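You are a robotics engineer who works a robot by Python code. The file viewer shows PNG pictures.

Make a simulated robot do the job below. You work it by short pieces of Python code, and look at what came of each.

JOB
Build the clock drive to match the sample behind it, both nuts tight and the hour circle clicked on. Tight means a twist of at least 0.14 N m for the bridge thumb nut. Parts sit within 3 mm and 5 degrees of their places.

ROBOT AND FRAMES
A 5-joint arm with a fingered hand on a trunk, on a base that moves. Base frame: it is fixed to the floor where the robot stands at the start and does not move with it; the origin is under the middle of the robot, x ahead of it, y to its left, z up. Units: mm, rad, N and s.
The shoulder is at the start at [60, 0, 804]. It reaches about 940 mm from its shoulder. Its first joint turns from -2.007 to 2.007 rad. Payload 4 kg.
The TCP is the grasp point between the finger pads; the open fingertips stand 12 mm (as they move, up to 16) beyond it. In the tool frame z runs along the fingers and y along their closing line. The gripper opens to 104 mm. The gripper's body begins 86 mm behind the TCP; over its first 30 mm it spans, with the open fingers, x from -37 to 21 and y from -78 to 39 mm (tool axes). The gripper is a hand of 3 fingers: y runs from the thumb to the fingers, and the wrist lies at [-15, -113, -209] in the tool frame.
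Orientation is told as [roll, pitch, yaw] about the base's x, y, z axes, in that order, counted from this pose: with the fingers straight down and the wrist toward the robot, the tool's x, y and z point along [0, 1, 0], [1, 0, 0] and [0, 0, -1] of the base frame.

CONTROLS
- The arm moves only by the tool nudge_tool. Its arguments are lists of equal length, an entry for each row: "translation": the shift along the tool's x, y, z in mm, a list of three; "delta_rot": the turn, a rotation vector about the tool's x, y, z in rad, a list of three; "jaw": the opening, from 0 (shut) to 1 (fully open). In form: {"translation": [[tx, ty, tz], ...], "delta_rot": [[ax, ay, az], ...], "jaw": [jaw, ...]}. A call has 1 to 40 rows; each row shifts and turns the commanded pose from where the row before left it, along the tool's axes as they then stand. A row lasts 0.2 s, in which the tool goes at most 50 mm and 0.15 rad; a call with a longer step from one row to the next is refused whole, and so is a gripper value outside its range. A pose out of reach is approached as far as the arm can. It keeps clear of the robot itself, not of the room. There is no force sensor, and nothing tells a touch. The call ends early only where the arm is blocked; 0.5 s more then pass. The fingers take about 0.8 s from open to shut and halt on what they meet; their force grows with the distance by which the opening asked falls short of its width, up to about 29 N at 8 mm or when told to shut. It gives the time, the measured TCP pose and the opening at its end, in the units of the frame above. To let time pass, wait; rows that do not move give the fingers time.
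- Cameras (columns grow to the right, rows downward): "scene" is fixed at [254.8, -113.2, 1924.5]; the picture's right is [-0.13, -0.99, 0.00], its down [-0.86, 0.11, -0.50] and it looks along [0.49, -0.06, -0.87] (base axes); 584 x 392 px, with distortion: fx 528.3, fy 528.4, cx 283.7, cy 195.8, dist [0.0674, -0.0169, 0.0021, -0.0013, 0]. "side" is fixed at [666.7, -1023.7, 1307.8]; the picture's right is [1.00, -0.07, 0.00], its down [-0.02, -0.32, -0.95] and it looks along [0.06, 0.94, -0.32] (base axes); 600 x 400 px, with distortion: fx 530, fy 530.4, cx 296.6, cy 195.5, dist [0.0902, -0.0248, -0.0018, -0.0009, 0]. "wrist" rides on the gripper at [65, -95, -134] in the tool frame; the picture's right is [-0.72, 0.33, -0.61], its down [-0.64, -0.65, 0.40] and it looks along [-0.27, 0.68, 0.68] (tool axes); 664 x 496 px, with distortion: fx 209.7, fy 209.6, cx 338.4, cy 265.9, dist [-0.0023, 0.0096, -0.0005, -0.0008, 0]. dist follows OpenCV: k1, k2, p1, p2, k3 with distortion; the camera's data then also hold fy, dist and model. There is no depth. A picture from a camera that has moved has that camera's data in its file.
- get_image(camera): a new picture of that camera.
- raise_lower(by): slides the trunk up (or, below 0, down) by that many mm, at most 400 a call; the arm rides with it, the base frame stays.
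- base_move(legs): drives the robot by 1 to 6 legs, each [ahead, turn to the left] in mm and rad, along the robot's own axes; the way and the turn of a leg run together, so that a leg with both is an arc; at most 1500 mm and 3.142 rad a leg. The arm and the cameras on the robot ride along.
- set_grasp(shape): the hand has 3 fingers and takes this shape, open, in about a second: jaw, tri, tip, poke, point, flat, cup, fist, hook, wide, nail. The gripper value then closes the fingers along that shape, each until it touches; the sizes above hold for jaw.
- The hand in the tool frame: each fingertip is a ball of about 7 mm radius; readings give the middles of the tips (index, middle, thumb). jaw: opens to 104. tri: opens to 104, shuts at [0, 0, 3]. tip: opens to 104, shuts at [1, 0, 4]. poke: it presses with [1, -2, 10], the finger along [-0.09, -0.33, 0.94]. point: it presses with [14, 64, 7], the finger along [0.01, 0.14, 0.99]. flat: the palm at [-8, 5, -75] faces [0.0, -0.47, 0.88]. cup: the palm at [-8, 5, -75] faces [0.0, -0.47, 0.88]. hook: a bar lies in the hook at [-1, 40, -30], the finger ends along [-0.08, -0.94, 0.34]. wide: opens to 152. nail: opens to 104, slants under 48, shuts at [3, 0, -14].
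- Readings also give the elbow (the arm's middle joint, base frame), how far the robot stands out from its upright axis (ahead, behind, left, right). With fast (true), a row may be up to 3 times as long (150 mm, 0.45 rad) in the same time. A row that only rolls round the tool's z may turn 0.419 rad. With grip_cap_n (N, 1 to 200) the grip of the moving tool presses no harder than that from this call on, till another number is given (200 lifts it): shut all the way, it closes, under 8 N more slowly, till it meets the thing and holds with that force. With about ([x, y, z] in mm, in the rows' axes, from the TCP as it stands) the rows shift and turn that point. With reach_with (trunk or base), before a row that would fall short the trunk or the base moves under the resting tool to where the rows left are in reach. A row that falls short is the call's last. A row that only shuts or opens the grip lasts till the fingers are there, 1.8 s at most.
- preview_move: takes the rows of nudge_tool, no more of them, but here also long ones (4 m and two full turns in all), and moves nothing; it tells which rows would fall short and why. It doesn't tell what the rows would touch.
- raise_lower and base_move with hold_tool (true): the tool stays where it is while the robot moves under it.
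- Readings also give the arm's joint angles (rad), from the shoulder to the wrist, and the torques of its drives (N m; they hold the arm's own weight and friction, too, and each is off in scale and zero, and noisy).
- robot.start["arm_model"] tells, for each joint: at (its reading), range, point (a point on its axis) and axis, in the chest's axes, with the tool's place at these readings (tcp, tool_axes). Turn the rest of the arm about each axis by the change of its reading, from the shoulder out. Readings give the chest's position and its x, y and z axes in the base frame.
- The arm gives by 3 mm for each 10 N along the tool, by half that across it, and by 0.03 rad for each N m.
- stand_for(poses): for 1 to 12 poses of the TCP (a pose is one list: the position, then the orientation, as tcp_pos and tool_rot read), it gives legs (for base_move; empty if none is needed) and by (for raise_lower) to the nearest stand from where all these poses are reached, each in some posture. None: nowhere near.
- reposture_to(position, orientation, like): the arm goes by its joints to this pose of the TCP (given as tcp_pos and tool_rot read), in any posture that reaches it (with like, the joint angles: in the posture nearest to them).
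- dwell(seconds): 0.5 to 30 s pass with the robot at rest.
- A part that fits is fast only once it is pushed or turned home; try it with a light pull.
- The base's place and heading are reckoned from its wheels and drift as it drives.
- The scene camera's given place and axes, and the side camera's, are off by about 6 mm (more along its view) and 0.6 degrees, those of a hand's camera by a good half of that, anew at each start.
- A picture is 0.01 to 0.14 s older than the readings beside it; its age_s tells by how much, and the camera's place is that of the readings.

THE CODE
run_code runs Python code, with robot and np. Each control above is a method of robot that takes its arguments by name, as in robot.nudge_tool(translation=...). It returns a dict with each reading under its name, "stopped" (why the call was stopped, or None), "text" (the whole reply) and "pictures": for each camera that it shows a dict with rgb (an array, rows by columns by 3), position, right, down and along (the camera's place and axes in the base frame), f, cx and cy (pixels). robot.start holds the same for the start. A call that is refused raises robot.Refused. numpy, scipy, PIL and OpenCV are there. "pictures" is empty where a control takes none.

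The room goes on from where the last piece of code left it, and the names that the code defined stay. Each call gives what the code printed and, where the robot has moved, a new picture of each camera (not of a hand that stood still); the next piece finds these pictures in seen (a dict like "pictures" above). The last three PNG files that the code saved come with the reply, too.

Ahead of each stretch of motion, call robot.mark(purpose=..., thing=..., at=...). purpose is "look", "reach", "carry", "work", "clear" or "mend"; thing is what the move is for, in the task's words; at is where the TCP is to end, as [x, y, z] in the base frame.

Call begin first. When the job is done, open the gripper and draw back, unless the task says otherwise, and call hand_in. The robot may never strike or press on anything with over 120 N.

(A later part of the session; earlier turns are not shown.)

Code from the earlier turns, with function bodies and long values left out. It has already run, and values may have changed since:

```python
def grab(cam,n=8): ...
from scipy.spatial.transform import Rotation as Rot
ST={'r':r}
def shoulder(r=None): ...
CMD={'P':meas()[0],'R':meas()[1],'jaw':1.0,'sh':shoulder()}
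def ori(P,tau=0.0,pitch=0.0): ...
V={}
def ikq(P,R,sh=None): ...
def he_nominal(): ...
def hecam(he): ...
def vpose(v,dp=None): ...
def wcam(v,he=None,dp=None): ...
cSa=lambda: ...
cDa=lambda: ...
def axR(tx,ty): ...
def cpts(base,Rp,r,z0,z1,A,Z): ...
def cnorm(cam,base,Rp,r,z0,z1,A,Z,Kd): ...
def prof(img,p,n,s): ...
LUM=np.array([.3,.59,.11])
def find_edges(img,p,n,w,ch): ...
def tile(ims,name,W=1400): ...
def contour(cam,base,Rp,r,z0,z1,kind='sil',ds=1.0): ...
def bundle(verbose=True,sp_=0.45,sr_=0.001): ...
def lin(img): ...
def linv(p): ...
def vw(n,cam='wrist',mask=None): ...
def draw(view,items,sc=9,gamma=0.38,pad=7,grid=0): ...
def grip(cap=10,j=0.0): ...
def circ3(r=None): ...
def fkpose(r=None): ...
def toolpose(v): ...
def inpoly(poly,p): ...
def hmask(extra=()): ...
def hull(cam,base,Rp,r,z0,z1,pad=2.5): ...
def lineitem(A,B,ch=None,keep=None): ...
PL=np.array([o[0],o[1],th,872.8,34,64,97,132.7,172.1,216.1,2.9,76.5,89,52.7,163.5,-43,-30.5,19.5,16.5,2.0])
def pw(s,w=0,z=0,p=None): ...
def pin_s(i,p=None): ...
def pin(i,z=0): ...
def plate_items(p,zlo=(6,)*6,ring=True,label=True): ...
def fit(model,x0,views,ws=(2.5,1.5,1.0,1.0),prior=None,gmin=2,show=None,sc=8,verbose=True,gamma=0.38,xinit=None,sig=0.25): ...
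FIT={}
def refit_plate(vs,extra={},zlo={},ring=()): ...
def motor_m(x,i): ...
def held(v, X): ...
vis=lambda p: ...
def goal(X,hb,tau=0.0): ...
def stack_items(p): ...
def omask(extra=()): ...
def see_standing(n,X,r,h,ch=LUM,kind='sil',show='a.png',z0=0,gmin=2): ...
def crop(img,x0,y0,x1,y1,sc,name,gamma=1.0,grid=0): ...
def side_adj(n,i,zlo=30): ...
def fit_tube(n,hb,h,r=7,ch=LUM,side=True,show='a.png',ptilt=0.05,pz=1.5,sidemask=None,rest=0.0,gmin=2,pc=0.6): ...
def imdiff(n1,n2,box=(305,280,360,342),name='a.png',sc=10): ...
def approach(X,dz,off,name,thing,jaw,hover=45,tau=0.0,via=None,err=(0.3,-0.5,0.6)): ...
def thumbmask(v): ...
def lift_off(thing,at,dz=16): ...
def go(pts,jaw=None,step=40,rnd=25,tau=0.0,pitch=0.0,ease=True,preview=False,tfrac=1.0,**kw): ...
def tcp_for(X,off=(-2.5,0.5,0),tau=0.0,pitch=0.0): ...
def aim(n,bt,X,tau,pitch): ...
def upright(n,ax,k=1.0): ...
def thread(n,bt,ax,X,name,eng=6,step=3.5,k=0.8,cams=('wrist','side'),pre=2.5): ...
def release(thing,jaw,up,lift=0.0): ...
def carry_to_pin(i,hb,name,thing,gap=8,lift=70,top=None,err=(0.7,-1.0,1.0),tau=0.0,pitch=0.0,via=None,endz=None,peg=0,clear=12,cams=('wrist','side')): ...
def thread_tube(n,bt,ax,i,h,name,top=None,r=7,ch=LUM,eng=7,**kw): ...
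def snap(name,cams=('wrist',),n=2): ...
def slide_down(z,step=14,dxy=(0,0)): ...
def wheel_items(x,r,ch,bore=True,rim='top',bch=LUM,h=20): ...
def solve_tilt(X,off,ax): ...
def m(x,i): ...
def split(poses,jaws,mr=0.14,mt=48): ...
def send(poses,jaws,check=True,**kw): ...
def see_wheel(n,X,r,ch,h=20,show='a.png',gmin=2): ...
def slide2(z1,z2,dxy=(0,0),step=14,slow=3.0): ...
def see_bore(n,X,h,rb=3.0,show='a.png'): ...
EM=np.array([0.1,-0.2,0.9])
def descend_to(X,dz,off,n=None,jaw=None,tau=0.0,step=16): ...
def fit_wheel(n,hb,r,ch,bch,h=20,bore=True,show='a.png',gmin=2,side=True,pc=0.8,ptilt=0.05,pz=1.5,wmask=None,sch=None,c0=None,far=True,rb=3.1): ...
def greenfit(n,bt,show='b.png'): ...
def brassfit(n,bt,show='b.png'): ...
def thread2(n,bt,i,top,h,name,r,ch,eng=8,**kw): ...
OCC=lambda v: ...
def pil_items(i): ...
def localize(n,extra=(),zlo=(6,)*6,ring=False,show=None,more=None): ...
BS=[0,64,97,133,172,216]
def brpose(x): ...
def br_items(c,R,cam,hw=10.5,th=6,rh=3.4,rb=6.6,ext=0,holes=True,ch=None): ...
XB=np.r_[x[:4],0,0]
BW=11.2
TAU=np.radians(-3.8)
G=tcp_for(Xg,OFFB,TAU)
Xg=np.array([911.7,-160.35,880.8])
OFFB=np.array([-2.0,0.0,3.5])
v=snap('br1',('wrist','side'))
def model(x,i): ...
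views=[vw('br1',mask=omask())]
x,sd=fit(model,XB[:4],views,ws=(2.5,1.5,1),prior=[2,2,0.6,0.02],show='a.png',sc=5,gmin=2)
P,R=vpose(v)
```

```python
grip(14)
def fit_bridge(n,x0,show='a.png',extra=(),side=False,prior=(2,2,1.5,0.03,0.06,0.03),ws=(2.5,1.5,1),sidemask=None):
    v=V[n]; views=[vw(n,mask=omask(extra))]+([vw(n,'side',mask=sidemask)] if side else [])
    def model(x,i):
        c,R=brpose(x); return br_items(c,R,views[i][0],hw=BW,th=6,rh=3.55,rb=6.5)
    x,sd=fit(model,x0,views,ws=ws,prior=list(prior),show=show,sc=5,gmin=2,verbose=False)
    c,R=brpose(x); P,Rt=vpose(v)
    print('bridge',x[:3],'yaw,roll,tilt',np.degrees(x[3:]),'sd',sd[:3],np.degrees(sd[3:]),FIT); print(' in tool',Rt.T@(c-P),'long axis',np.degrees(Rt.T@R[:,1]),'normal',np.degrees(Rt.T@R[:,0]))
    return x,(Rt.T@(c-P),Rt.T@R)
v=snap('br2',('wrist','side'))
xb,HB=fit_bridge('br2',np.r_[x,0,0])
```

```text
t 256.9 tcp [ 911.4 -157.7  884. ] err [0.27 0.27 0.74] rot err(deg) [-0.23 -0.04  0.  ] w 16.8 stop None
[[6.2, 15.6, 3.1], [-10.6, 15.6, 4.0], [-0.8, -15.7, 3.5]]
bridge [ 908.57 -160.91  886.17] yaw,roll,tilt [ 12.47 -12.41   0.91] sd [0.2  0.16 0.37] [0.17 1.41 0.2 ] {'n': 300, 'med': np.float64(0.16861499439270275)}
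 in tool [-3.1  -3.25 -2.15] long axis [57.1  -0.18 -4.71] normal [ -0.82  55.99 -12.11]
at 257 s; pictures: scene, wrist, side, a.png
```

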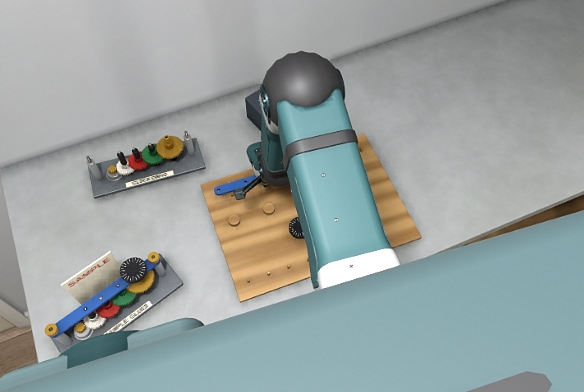

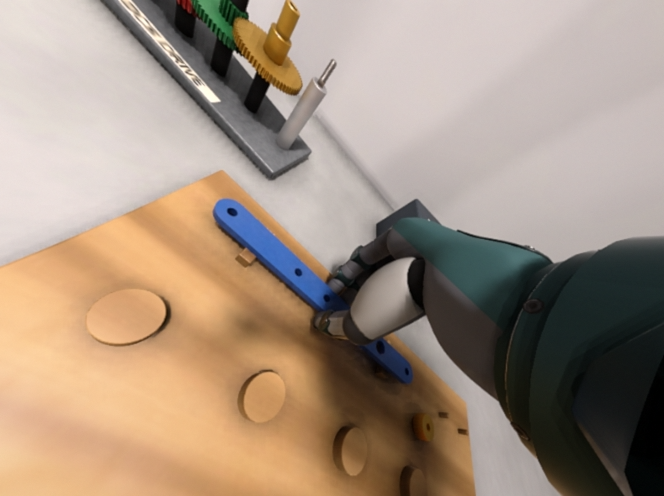

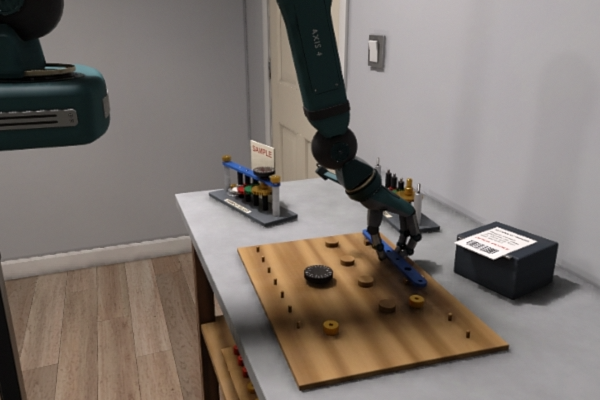

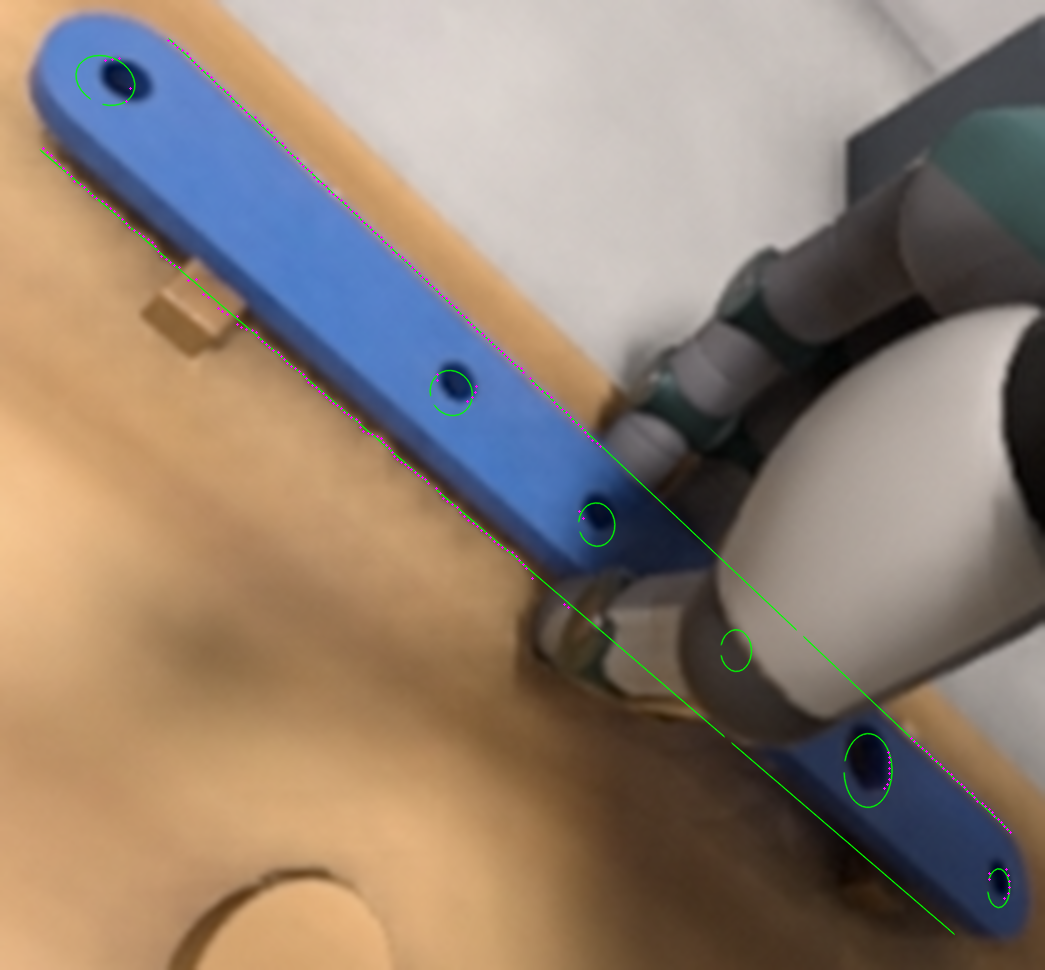

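```python
print(LUM)
def br_items2(c,R,cam,lines=True,holes=range(6),hw=None,th=6,segs=((0,72),(72,144),(144,216)),ends=True,rh=3.5,rb=6.5):
    hw=BW if hw is None else hw
    q=lambda s,w,z: c+R@np.array([w,108-s,z])
    cl=R.T@(cam.C-c); near=np.sign(cl[0]); it=[]; BR=np.array([0.6,0.0,-0.6])   # rises from blue to not-blue
    def ln(A,B,out):
        m=lineitem(A,B); Aa,Z,Kd=contour(cam,*m[:6]); p,n=cnorm(cam,*m[:5],Aa,Z,Kd); o=cam.proj((A+B)/2+out)-cam.proj((A+B)/2)
        return lineitem(A,B,BR*np.sign(n[len(n)//2]@o))
    if lines:
        for a,b in segs:
            it.append(ln(q(a,-near*hw,0),q(b,-near*hw,0),-near*R[:,0]))
            z=-th if abs(cl[0])>hw else 0
            it.append(ln(q(a,near*hw,z),q(b,near*hw,z),near*R[:,0]))
        if ends:
            for s,sg in ((0,1),(216,-1)):
                k=lambda p,n,A,Z,X3,sg=sg,s=s: sg*((X3-q(s,0,0))@R[:,1])>0
                it.append((q(s,0,0),R,hw,-th,0,'botnear+topfar',BR,k))
    for i in holes: it.append((q(BS[i],0,0),R,rb if i==4 else rh,-1e-3,0,'top',np.array([0,0.2,0.6])))
    return it
def fit_bridge(n,x0,show='a.png',extra=(),side=False,prior=(2,2,1.5,0.03,0.06,0.03),ws=(1.5,1,1),sidemask=None,pre=True,holes=range(6),mask=None):
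    v=V[n]; views=[vw(n,mask=mask or omask(extra))]+([vw(n,'side',mask=sidemask)] if side else [])
    xi=x0
    if pre: xi,_=fit(lambda x,i:br_items2(*brpose(x),views[i][0],lines=False,holes=holes),x0,views[:1],ws=(3.5,2.5,1.5),prior=[2,2,1,0.03,0.005,0.01],gmin=2,verbose=False)
    x,sd=fit(lambda x,i:br_items2(*brpose(x),views[i][0],holes=holes),x0,views,ws=ws,prior=list(prior),show=show,sc=5,gmin=1.5,verbose=False,xinit=xi)
    c,R=brpose(x); P,Rt=vpose(v)
    print('bridge',x[:3],'yaw,roll,tilt',np.degrees(x[3:]),'sd',sd[:3],np.degrees(sd[3:]),FIT); print(' in tool',Rt.T@(c-P),'long axis',np.degrees(Rt.T@R[:,1]),'normal',np.degrees(Rt.T@R[:,0]))
    return x,(Rt.T@(c-P),Rt.T@R)
x1,_=fit_bridge('br1',np.r_[x,0,0],show='b.png')
xb,HB=fit_bridge('br2',x1)
```

```text
[0.3  0.59 0.11]
bridge [ 911.75 -161.27  883.44] yaw,roll,tilt [12.35  1.95 -0.16] sd [0.08 0.07 0.12] [0.07 0.34 0.08] {'n': 460, 'med': np.float64(0.15637017129167496)}
 in tool [-3.56 -0.16  0.76] long axis [57.18 -0.06 -3.64] normal [ 0.2  57.26  2.1 ]
bridge [ 913.13 -160.48  883.63] yaw,roll,tilt [11.59  2.63 -0.19] sd [0.07 0.06 0.1 ] [0.06 0.29 0.07] {'n': 456, 'med': np.float64(0.12432928019150068)}
 in tool [-3.48  1.3   0.44] long axis [57.18  0.7  -3.6 ] normal [-0.52 57.22  2.85]
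at 257 s; pictures: b.png, a.png
```

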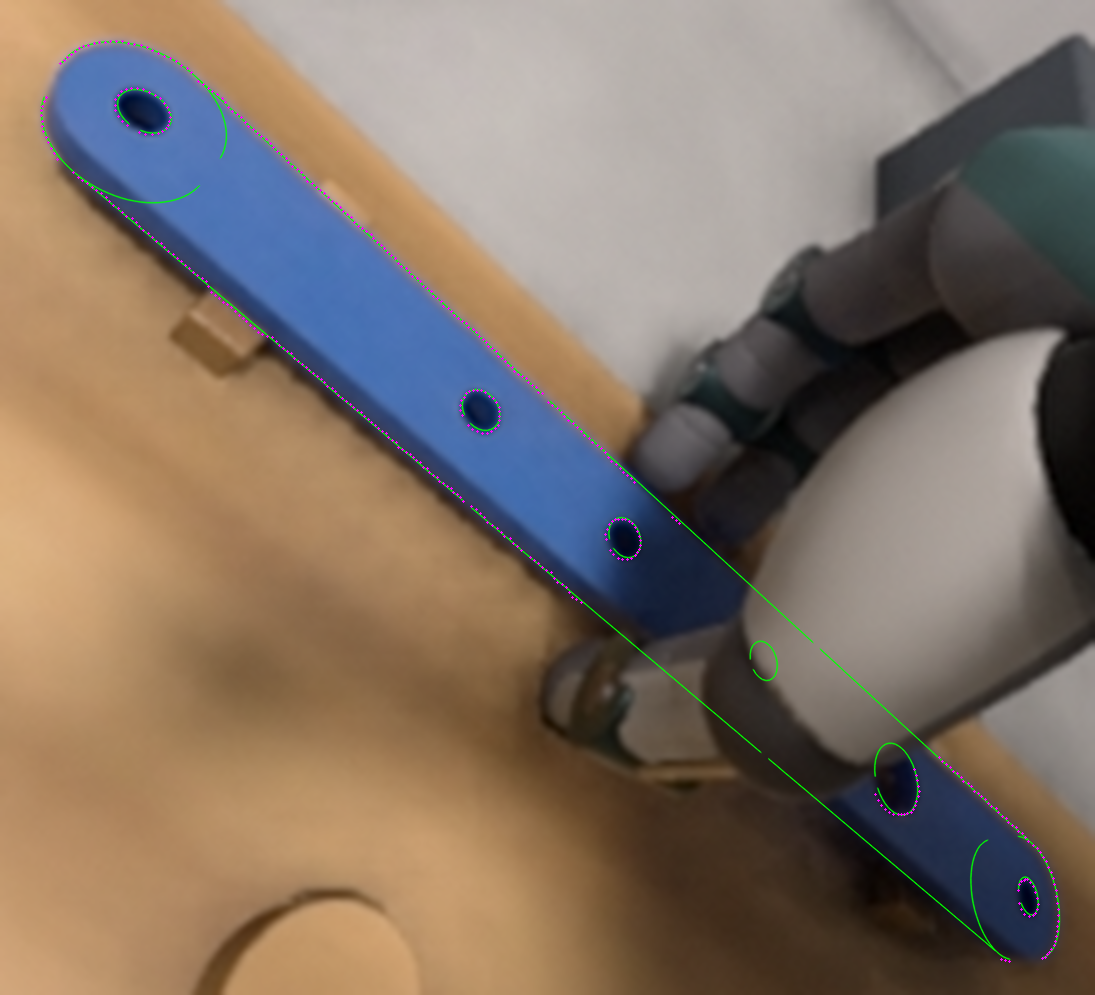

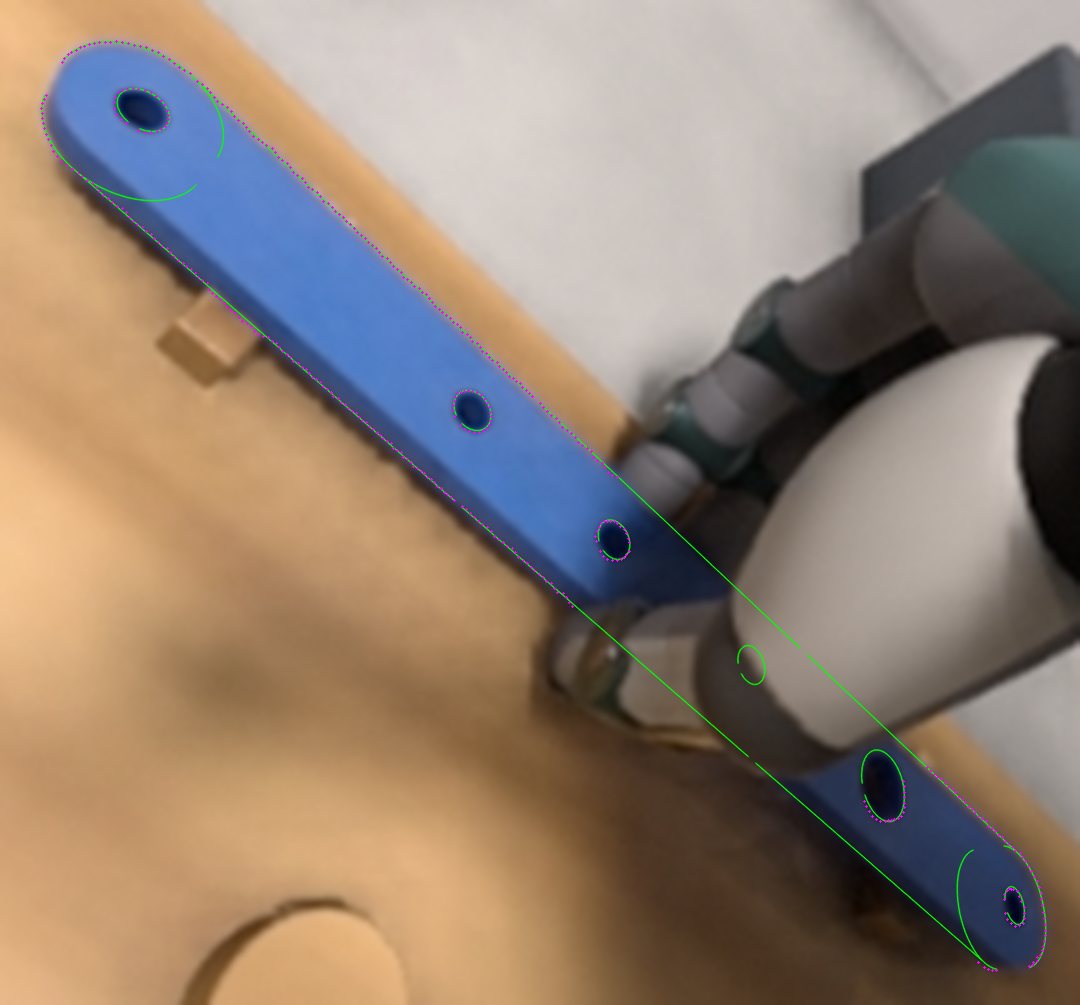

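```python
robot.mark(purpose='carry',thing='bridge',at=(pw(108,0,76)+[0,2,1]).round().tolist())
P=CMD['P'].copy()
ps=[P+[0,0,z] for z in (4,12,30,60,95,130,158,175,181)]
send([(q,ori(q,TAU)) for q in ps],[0.0]*len(ps))
v=snap('br3',('wrist','side'))
def from_hand(v,HB):
    P,R=vpose(v); c=P+R@HB[0]; Rb=R@HB[1]
    yaw=np.arctan2(-Rb[0,1],Rb[1,1]); M=Rot.from_euler('z',-yaw).as_matrix()@Rb
    return np.r_[c,yaw,np.arctan2(M[0,2],M[0,0]),np.arcsin(M[2,1])]
xb,HB=fit_bridge('br3',from_hand(v,HB),side=True)
print(v['r']['fingertips'])
```

```text
t 259.1 tcp [ 911.3 -158.5 1064.6] err [ 0.17 -0.53  0.34] rot err(deg) [-0.22  0.08  0.17] w 17.6 stop None
bridge [ 912.25 -162.07 1064.27] yaw,roll,tilt [10.81 -6.18 -0.08] sd [0.06 0.06 0.09] [0.05 0.36 0.06] {'n': 650, 'med': np.float64(0.17691283169386302)}
 in tool [-3.31  0.46  0.6 ] long axis [57.16  1.42 -3.68] normal [-1.79 56.97 -5.85]
[[5.8, 15.6, 3.7], [-10.6, 15.6, 4.0], [-0.8, -15.7, 3.5]]
at 259 s; pictures: scene, wrist, side, a.png
```

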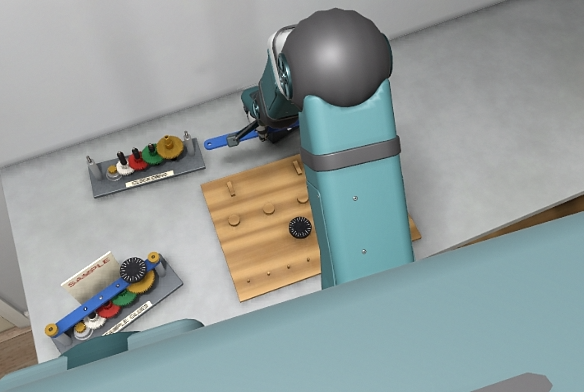

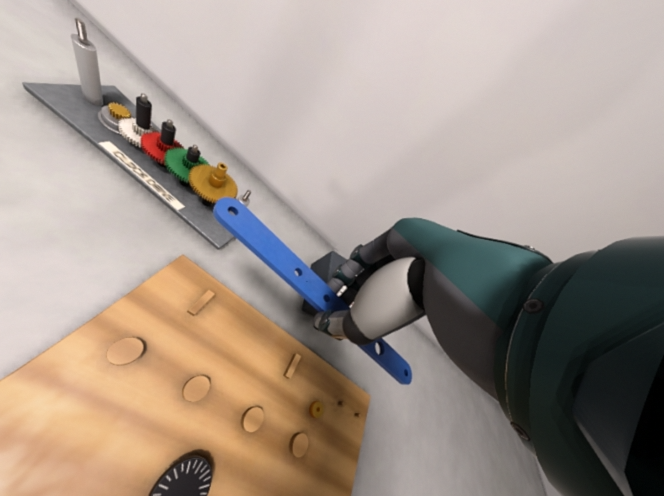

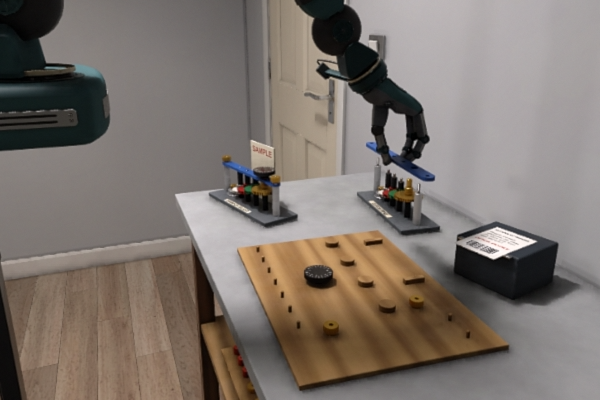

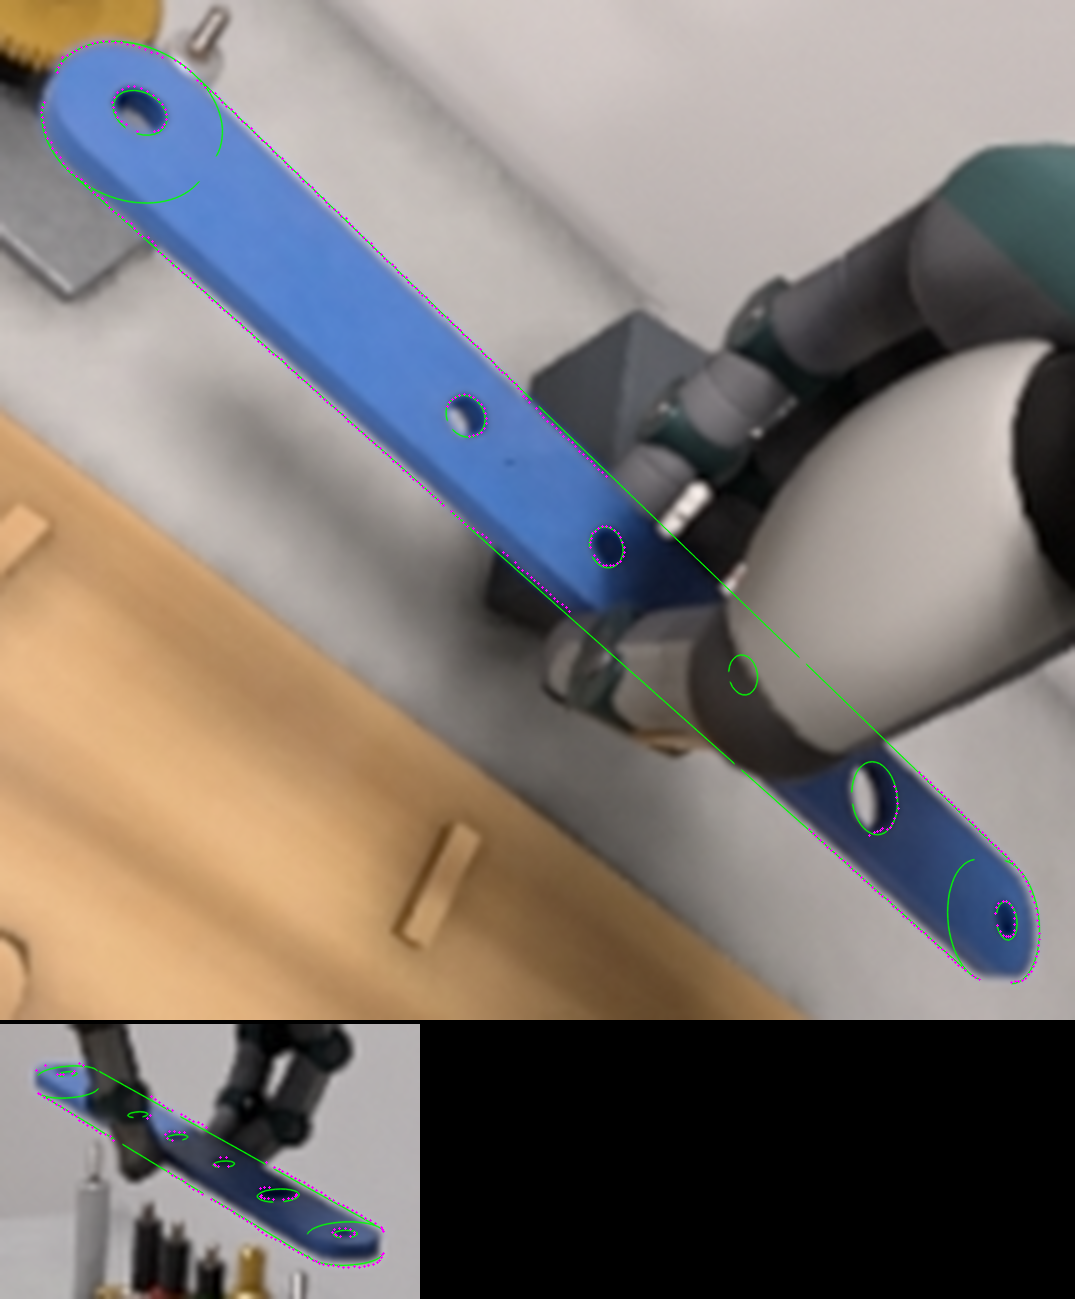

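```python
v=V['br3']; v['wrist']=grab('wrist',8); v['side']=grab('side',12)
ims=[crop(V[n]['wrist']['avg'],205,190,265,250,10,None,0.8,10) for n in ('br2','br3')]+[crop(V[n]['wrist']['avg'],360,335,420,392,10,None,0.6,10) for n in ('br2','br3')]
tile(ims,'a.png')
tile([crop(v['side']['avg'],360,130,445,190,14,None,0.6,10)],'b.png')
```

```text
at 259 s; pictures: a.png, b.png
```

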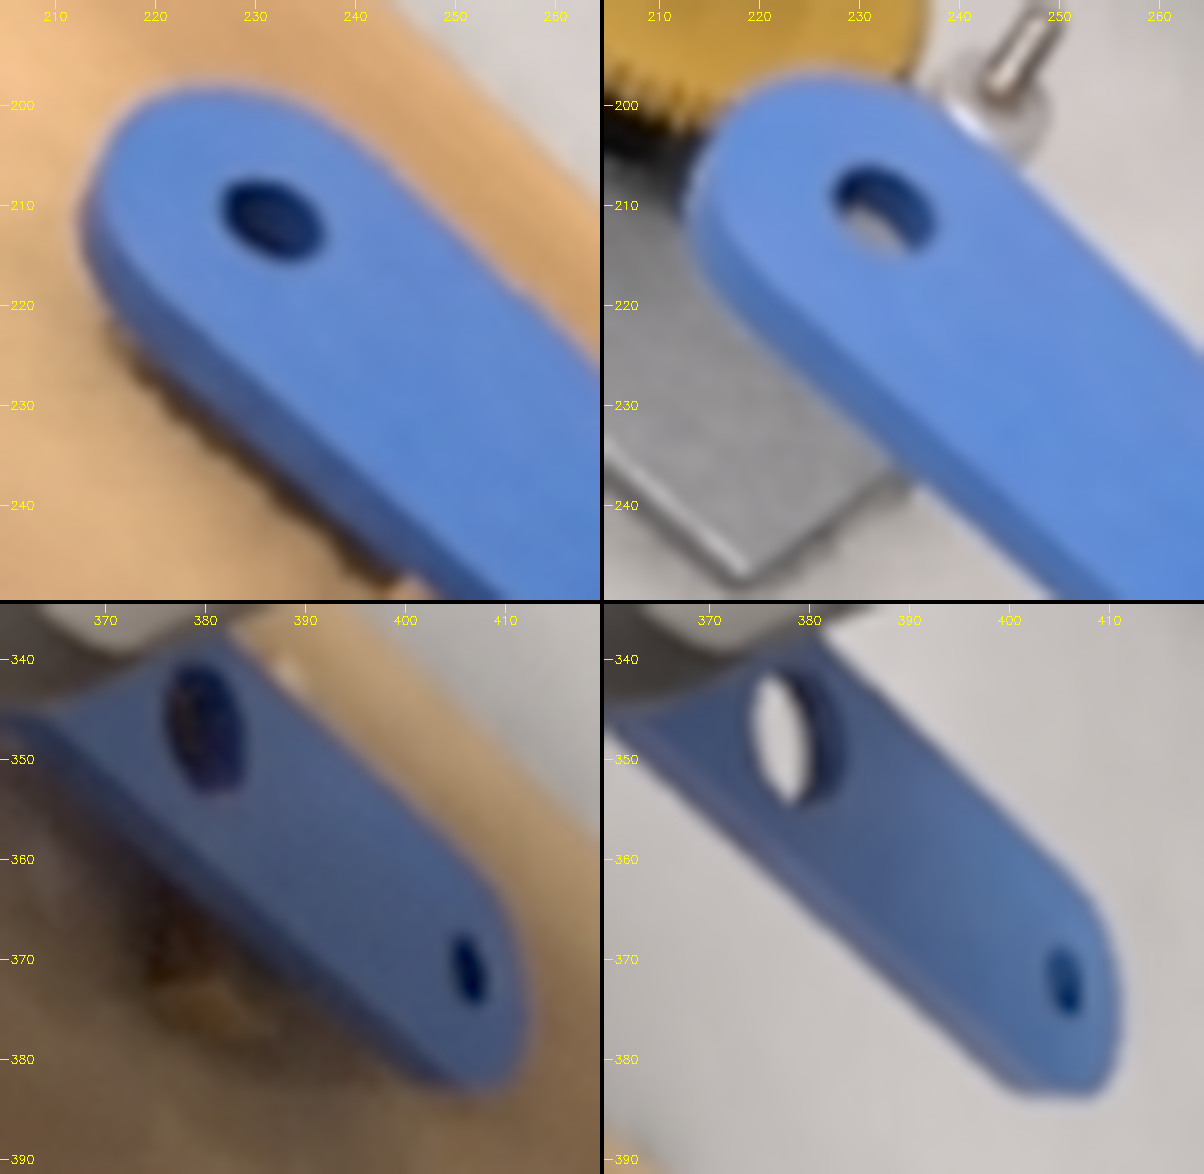

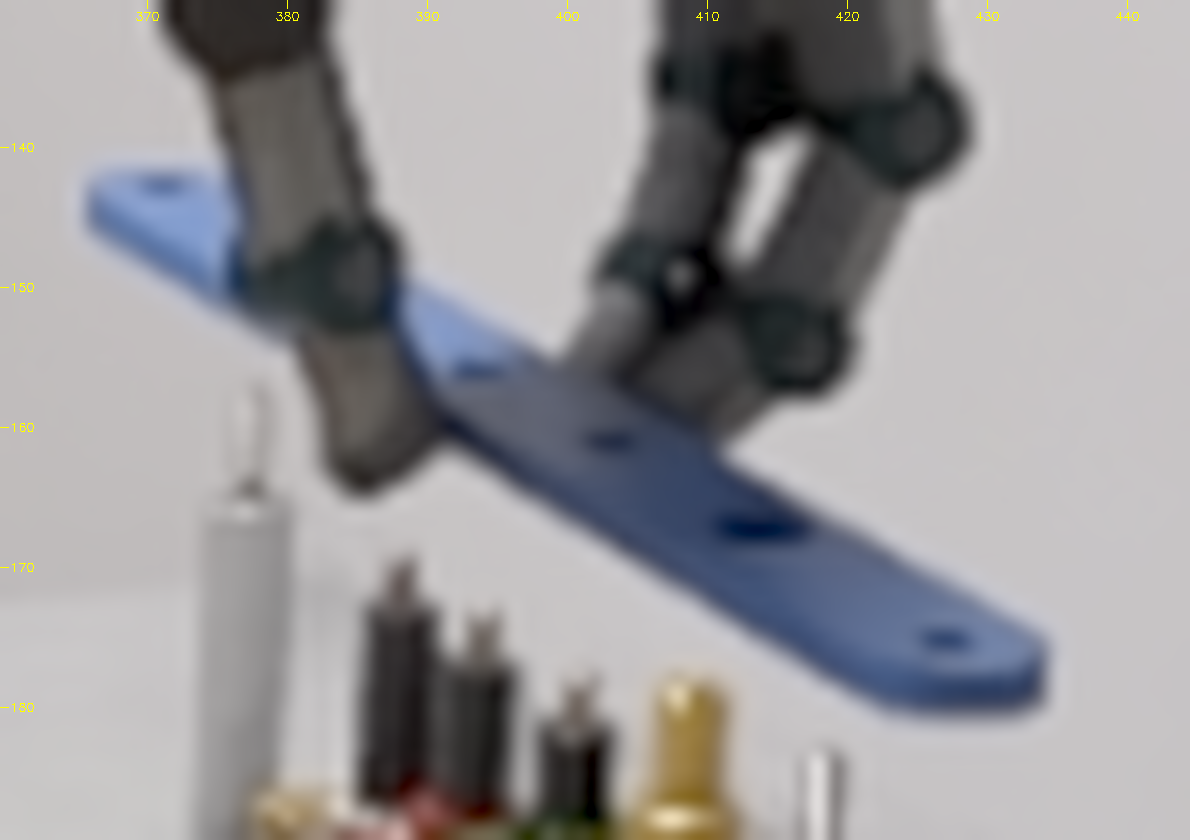

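```python
def gray3(p):
    if 'g3' not in p: p['g3']=np.repeat((linv(p)@LUM)[...,None],3,2)
    return p['g3']
def br_items3(c,R,cam,holes=range(6),hw=None,th=6,segs=((0,72),(72,144),(144,216)),rh=3.5,rb=6.5,lines=True):
    hw=BW if hw is None else hw
    q=lambda s,w,z: c+R@np.array([w,108-s,z])
    cl=R.T@(cam.C-c); near=np.sign(cl[0]); it=[]
    if lines:
        for a,b in segs:
            it.append(lineitem(q(a,-near*hw,0),q(b,-near*hw,0)))
            it.append(lineitem(q(a,near*hw,0),q(b,near*hw,0)))
            it.append(lineitem(q(a,near*hw,-th),q(b,near*hw,-th)))
        for s,sg in ((0,1),(216,-1)):
            k=lambda p,n,A,Z,X3,sg=sg,s=s: sg*((X3-q(s,0,0))@R[:,1])>0
            it.append((q(s,0,0),R,hw,-th,0,'botnear+top',None,k))
    for i in holes: it.append((q(BS[i],0,0),R,rb if i==4 else rh,-1e-3,0,'top',LUM))
    return it
for n,x0 in (('br0',np.r_[XB[:4],0,0]),('br1',x1),('br2',np.r_[913.1,-160.5,883.6,np.radians(11.6),0,0]),('br3',np.r_[xb[:4],0,0])):
    v=V[n]; views=[(wcam(v),gray3(v['wrist']),omask())]
    x,sd=fit(lambda x,i:br_items3(*brpose(x),views[i][0],hw=x[6],th=x[7],rh=x[8],rb=x[9]),np.r_[x0,11,6,3.5,6.5],views,ws=(1.2,1,0.8),prior=[2,2,1.5,0.03,0.06,0.03,1,1,0.5,0.5],gmin=1.0,verbose=False,show='a.png',sc=5)
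    print(n,x[:3],np.degrees(x[3:6]),x[6:],np.degrees(sd[4]),FIT, held(v,x[:3]))
```

```text
br0 [ 911.81 -160.25  883.51] [12.25 -0.82 -0.17] [10.89  6.56  3.55  6.44] 0.8972130119419256 {'n': 521, 'med': np.float64(0.0829891022281671)} [ 0.02  0.08 42.14]
br1 [ 911.24 -161.35  883.61] [12.31 -0.7  -0.12] [10.89  6.09  3.62  6.55] 0.5753082844902018 {'n': 633, 'med': np.float64(0.07319819490449349)} [-3.55 -0.68  0.58]
br2 [ 912.62 -160.53  883.81] [11.53  0.2  -0.19] [10.9   6.05  3.59  6.6 ] 0.539854056632907 {'n': 640, 'med': np.float64(0.06979649125929795)} [-3.43  0.78  0.25]
br3 [ 912.31 -162.03 1064.67] [11.09 -1.22  0.29] [10.85  6.21  3.53  6.54] 0.5192559642395841 {'n': 677, 'med': np.float64(0.06413505497763566)} [-3.32  0.53  0.2 ]
at 259 s; pictures: a.png
```

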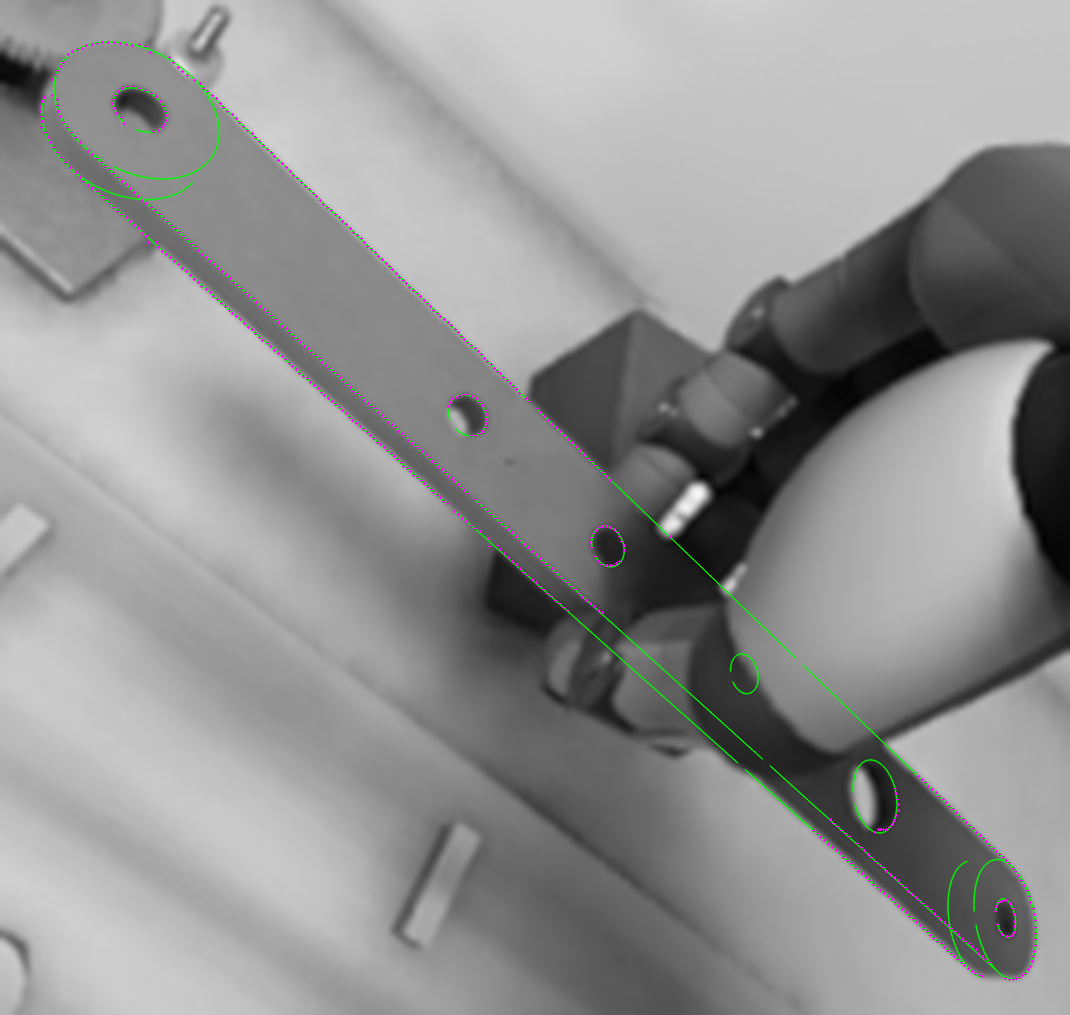

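```python
BW=10.9
def fit_bridge(n,x0,show='a.png',extra=(),prior=(2,2,1.5,0.03,0.04,0.03),ws=(1.5,1,0.8),pre=False,holes=range(6),mask=None):
    v=V[n]; views=[(wcam(v),gray3(v['wrist']),mask or omask(extra))]; xi=x0
    if pre: xi,_=fit(lambda x,i:br_items2(*brpose(x),views[i][0],holes=holes),x0,[vw(n,mask=views[0][2])],ws=(4,2.5,1.5),prior=[2,2,1,0.03,0.002,0.01],gmin=2,verbose=False)
    x,sd=fit(lambda x,i:br_items3(*brpose(x),views[i][0],holes=holes,th=6.1,rh=3.55,rb=6.55),x0,views,ws=ws,prior=list(prior),show=show,sc=5,gmin=1.0,verbose=False,xinit=xi)
    c,R=brpose(x); P,Rt=vpose(v)
    print('bridge',x[:3],'yaw,roll,tilt',np.degrees(x[3:]),'sd',sd[:3],np.degrees(sd[3:]),FIT); print(' in tool',Rt.T@(c-P),'long axis',np.degrees(Rt.T@R[:,1]),'normal',np.degrees(Rt.T@R[:,0]))
    return x,(Rt.T@(c-P),Rt.T@R)
xb,HB=fit_bridge('br3',x[:6])
nn=np.array([0.9584,0.2854]); tt=np.array([-0.2854,0.9584])
def place_yaw(sh,tau=TAU,pitch=0,z=100):
    keep=CMD['sh']; CMD['sh']=sh
    G=tcp_for(pw(108,0,z),HB[0],tau,pitch); R=ori(G,tau,pitch); CMD['sh']=keep
    Rb=R@HB[1]; return np.degrees(np.arctan2(-Rb[0,1],Rb[1,1])-PL[2]),np.degrees(np.arcsin(Rb[2,1])),G,ikq(G,R,sh)
for d in (230,240,250,260,270,280):
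    print(d,place_yaw(CMD['sh']+np.r_[d*tt,0]))
print(CMD['sh'][:2]@nn,CMD['sh'][:2]@tt, np.array(ST['r']['chest axes'][0]), np.degrees(np.arctan2(ST['r']['chest axes'][0][1],ST['r']['chest axes'][0][0])))
```

```text
bridge [ 912.32 -162.05 1064.65] yaw,roll,tilt [11.1 -0.9  0.3] sd [0.06 0.06 0.09] [0.04 0.17 0.06] {'n': 678, 'med': np.float64(0.06409812780510302)}
 in tool [-3.33  0.53  0.22] long axis [57.14  1.14 -4.06] normal [-1.18 57.28 -0.61]
230 (np.float64(3.3926025413443295), np.float64(0.2616738724296843), array([985.88, 111.32, 971.92]), (np.float64(1.1436305729566334), np.float64(1.2828817897245184), np.float64(601.2485997048512)))
240 (np.float64(2.5802999805237876), np.float64(0.2616738724296843), array([985.92, 111.34, 971.92]), (np.float64(1.146455912228715), np.float64(1.2765479147421825), np.float64(602.3680570735257)))
250 (np.float64(1.7709489743958118), np.float64(0.2616738724296843), array([985.97, 111.36, 971.92]), (np.float64(1.1496499783292606), np.float64(1.2693972297144183), np.float64(603.624623824713)))
260 (np.float64(0.9648553011761019), np.float64(0.2616738724296847), array([986.01, 111.37, 971.92]), (np.float64(1.15321932364754), np.float64(1.2614185447748274), np.float64(605.0175911964678)))
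270 (np.float64(0.16231719125913274), np.float64(0.2616738724296843), array([986.06, 111.39, 971.92]), (np.float64(1.1571714710649272), np.float64(1.2525989192017837), np.float64(606.5461790924554)))
280 (np.float64(-0.6363752677039843), np.float64(0.2616738724296843), array([986.1 , 111.41, 971.92]), (np.float64(1.1615150071427858), np.float64(1.2429234696956908), np.float64(608.209538182208)))
281.95008160000003 -332.5966964 [ 0.96  0.29 -0.  ] 16.762356166515303
at 259 s; pictures: a.png
```

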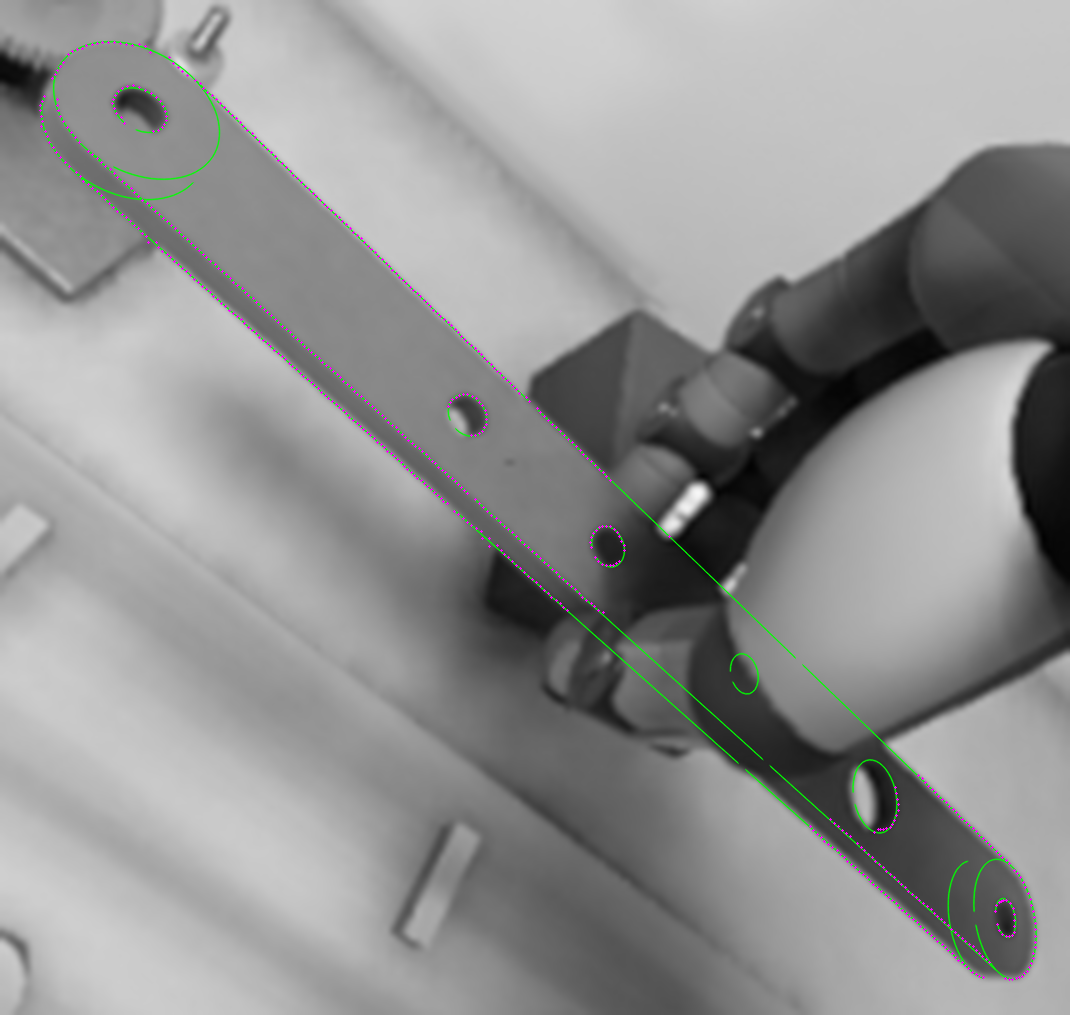

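```python
r_old=ST['r']; CMD_old={k:(x.copy() if hasattr(x,'copy') else x) for k,x in CMD.items()}
th1=np.radians(92.5); th2=np.radians(15)
L=272+12*np.tan(np.radians(9.5))-60*np.sin(th2)
r=robot.base_move(legs=[[0,float(th1)],[float(L),0],[0,float(th2-th1)]])
print(r['text'])
ST['r']=r
```

```text
time_s: 268.2
tcp_pos: [783.4, 243.1, 1066.2]
tool_rot: [-0.067, -0.003, 0.475]
gripper_width: 16.0
shape: jaw
fingertips: [[5.8, 15.6, 3.7], [-11.4, 15.7, 4.0], [0.5, -15.1, 2.4]]
joint angles: [0.168, 0.648, 0.0, 1.99, 0.0, -0.147, -0.11]
joint torques: [0.39, -16.98, 0.29, -5.67, -0.04, -0.87, 0.01]
elbow: [492.7, 114.6, 1568.1]
trunk travel left (down, up): [-831.0, 159.0]
robot x, y, heading: [223.1, -3.4, 0.554]
stands out: [661.0, 286.0, 326.0, 326.0]
chest position: [225.1, -7.6, 1318.4]
chest axes: [[0.8504, 0.5262, -0.0001], [-0.5262, 0.8504, -0.0003], [-0.0001, 0.0003, 1.0]]
at 268 s; pictures: scene, wrist, side
```

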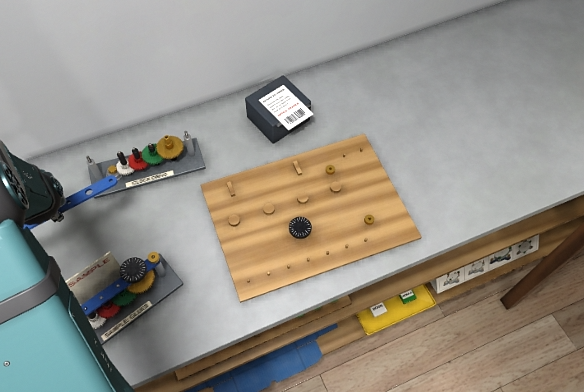

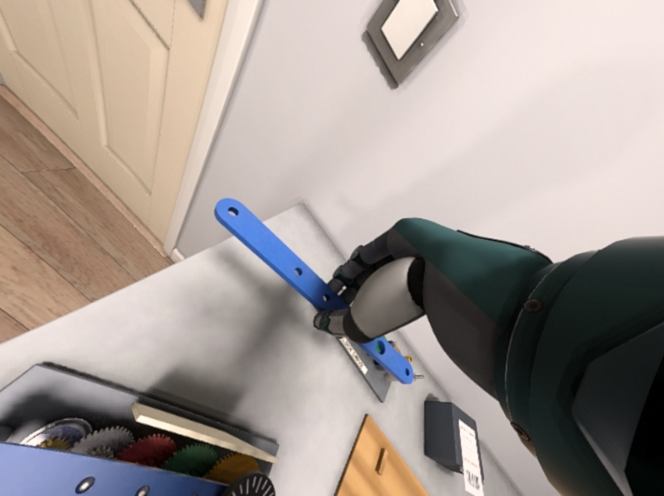

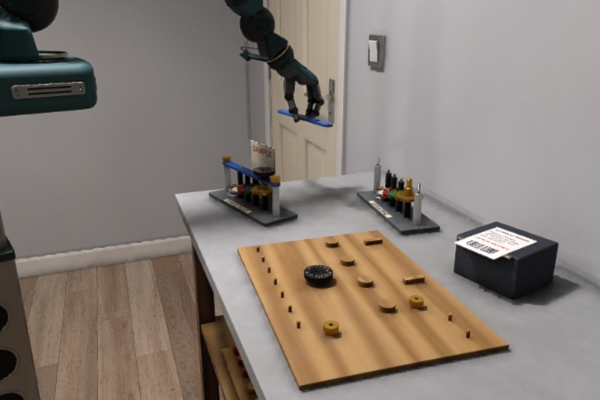

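```python
def chest(r):
    a=np.array(r['chest axes'][0]); return np.array(r['chest position']),np.arctan2(a[1],a[0])
def ride(r0,r1):
    (c0,h0),(c1,h1)=chest(r0),chest(r1); Rz=Rot.from_euler('z',h1-h0).as_matrix(); c1=np.r_[c1[:2],c0[2]]
    for k in ('P','sh'): CMD[k]=c1+Rz@(CMD[k]-c0)
    CMD['R']=Rz@CMD['R']
ride(r_old,r)
v=snap('br4',('wrist','side','scene'),n=4)
print(CMD['P'],vpose(v)[0],CMD['sh'],shoulder(),np.degrees(Rot.from_matrix(CMD['R'].T@vpose(v)[1]).as_rotvec()),np.degrees(Rot.from_matrix(CMD['R'].T@ori(CMD['P'],TAU)).as_rotvec()))
xb,HB=fit_bridge('br4',from_hand(v,HB),show='b.png')
views=[(cSa(),gray3(v['scene']),lambda p:p[:,0]>66),(cDa(),gray3(v['side']),None)]
def m(x,i):
    y=xb.copy(); y[:2]+=x[:2]; y[3]+=x[2]; return br_items2(*brpose(y),views[i][0])
x,sd=fit(m,np.zeros(3),[vw('br4','scene',lambda p:p[:,0]>66),vw('br4','side')],ws=(5,3,2,1),prior=[10,10,0.03],show='a.png',sc=8,gmin=2)
```

```text
[ 783.09  243.45 1064.26] [ 782.97  243.05 1064.99] [ 276.45   24.68 1318.6 ] [ 276.12   23.97 1318.39] [-0.16 -0.06  0.04] [ 0. -0.  0.]
bridge [ 785.68  240.63 1064.99] yaw,roll,tilt [25.95 -1.16 -0.51] sd [0.05 0.07 0.09] [0.05 0.17 0.07] {'n': 643, 'med': np.float64(0.062419466656020564)}
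 in tool [-3.38  1.3   0.23] long axis [57.18  1.25 -3.35] normal [-1.31 57.27 -0.91]
fit [-0.615, -8.177, 0.017] sd [0.306, 0.284, 0.004] n 229 med 0.39
at 268 s; pictures: b.png, a.png
```

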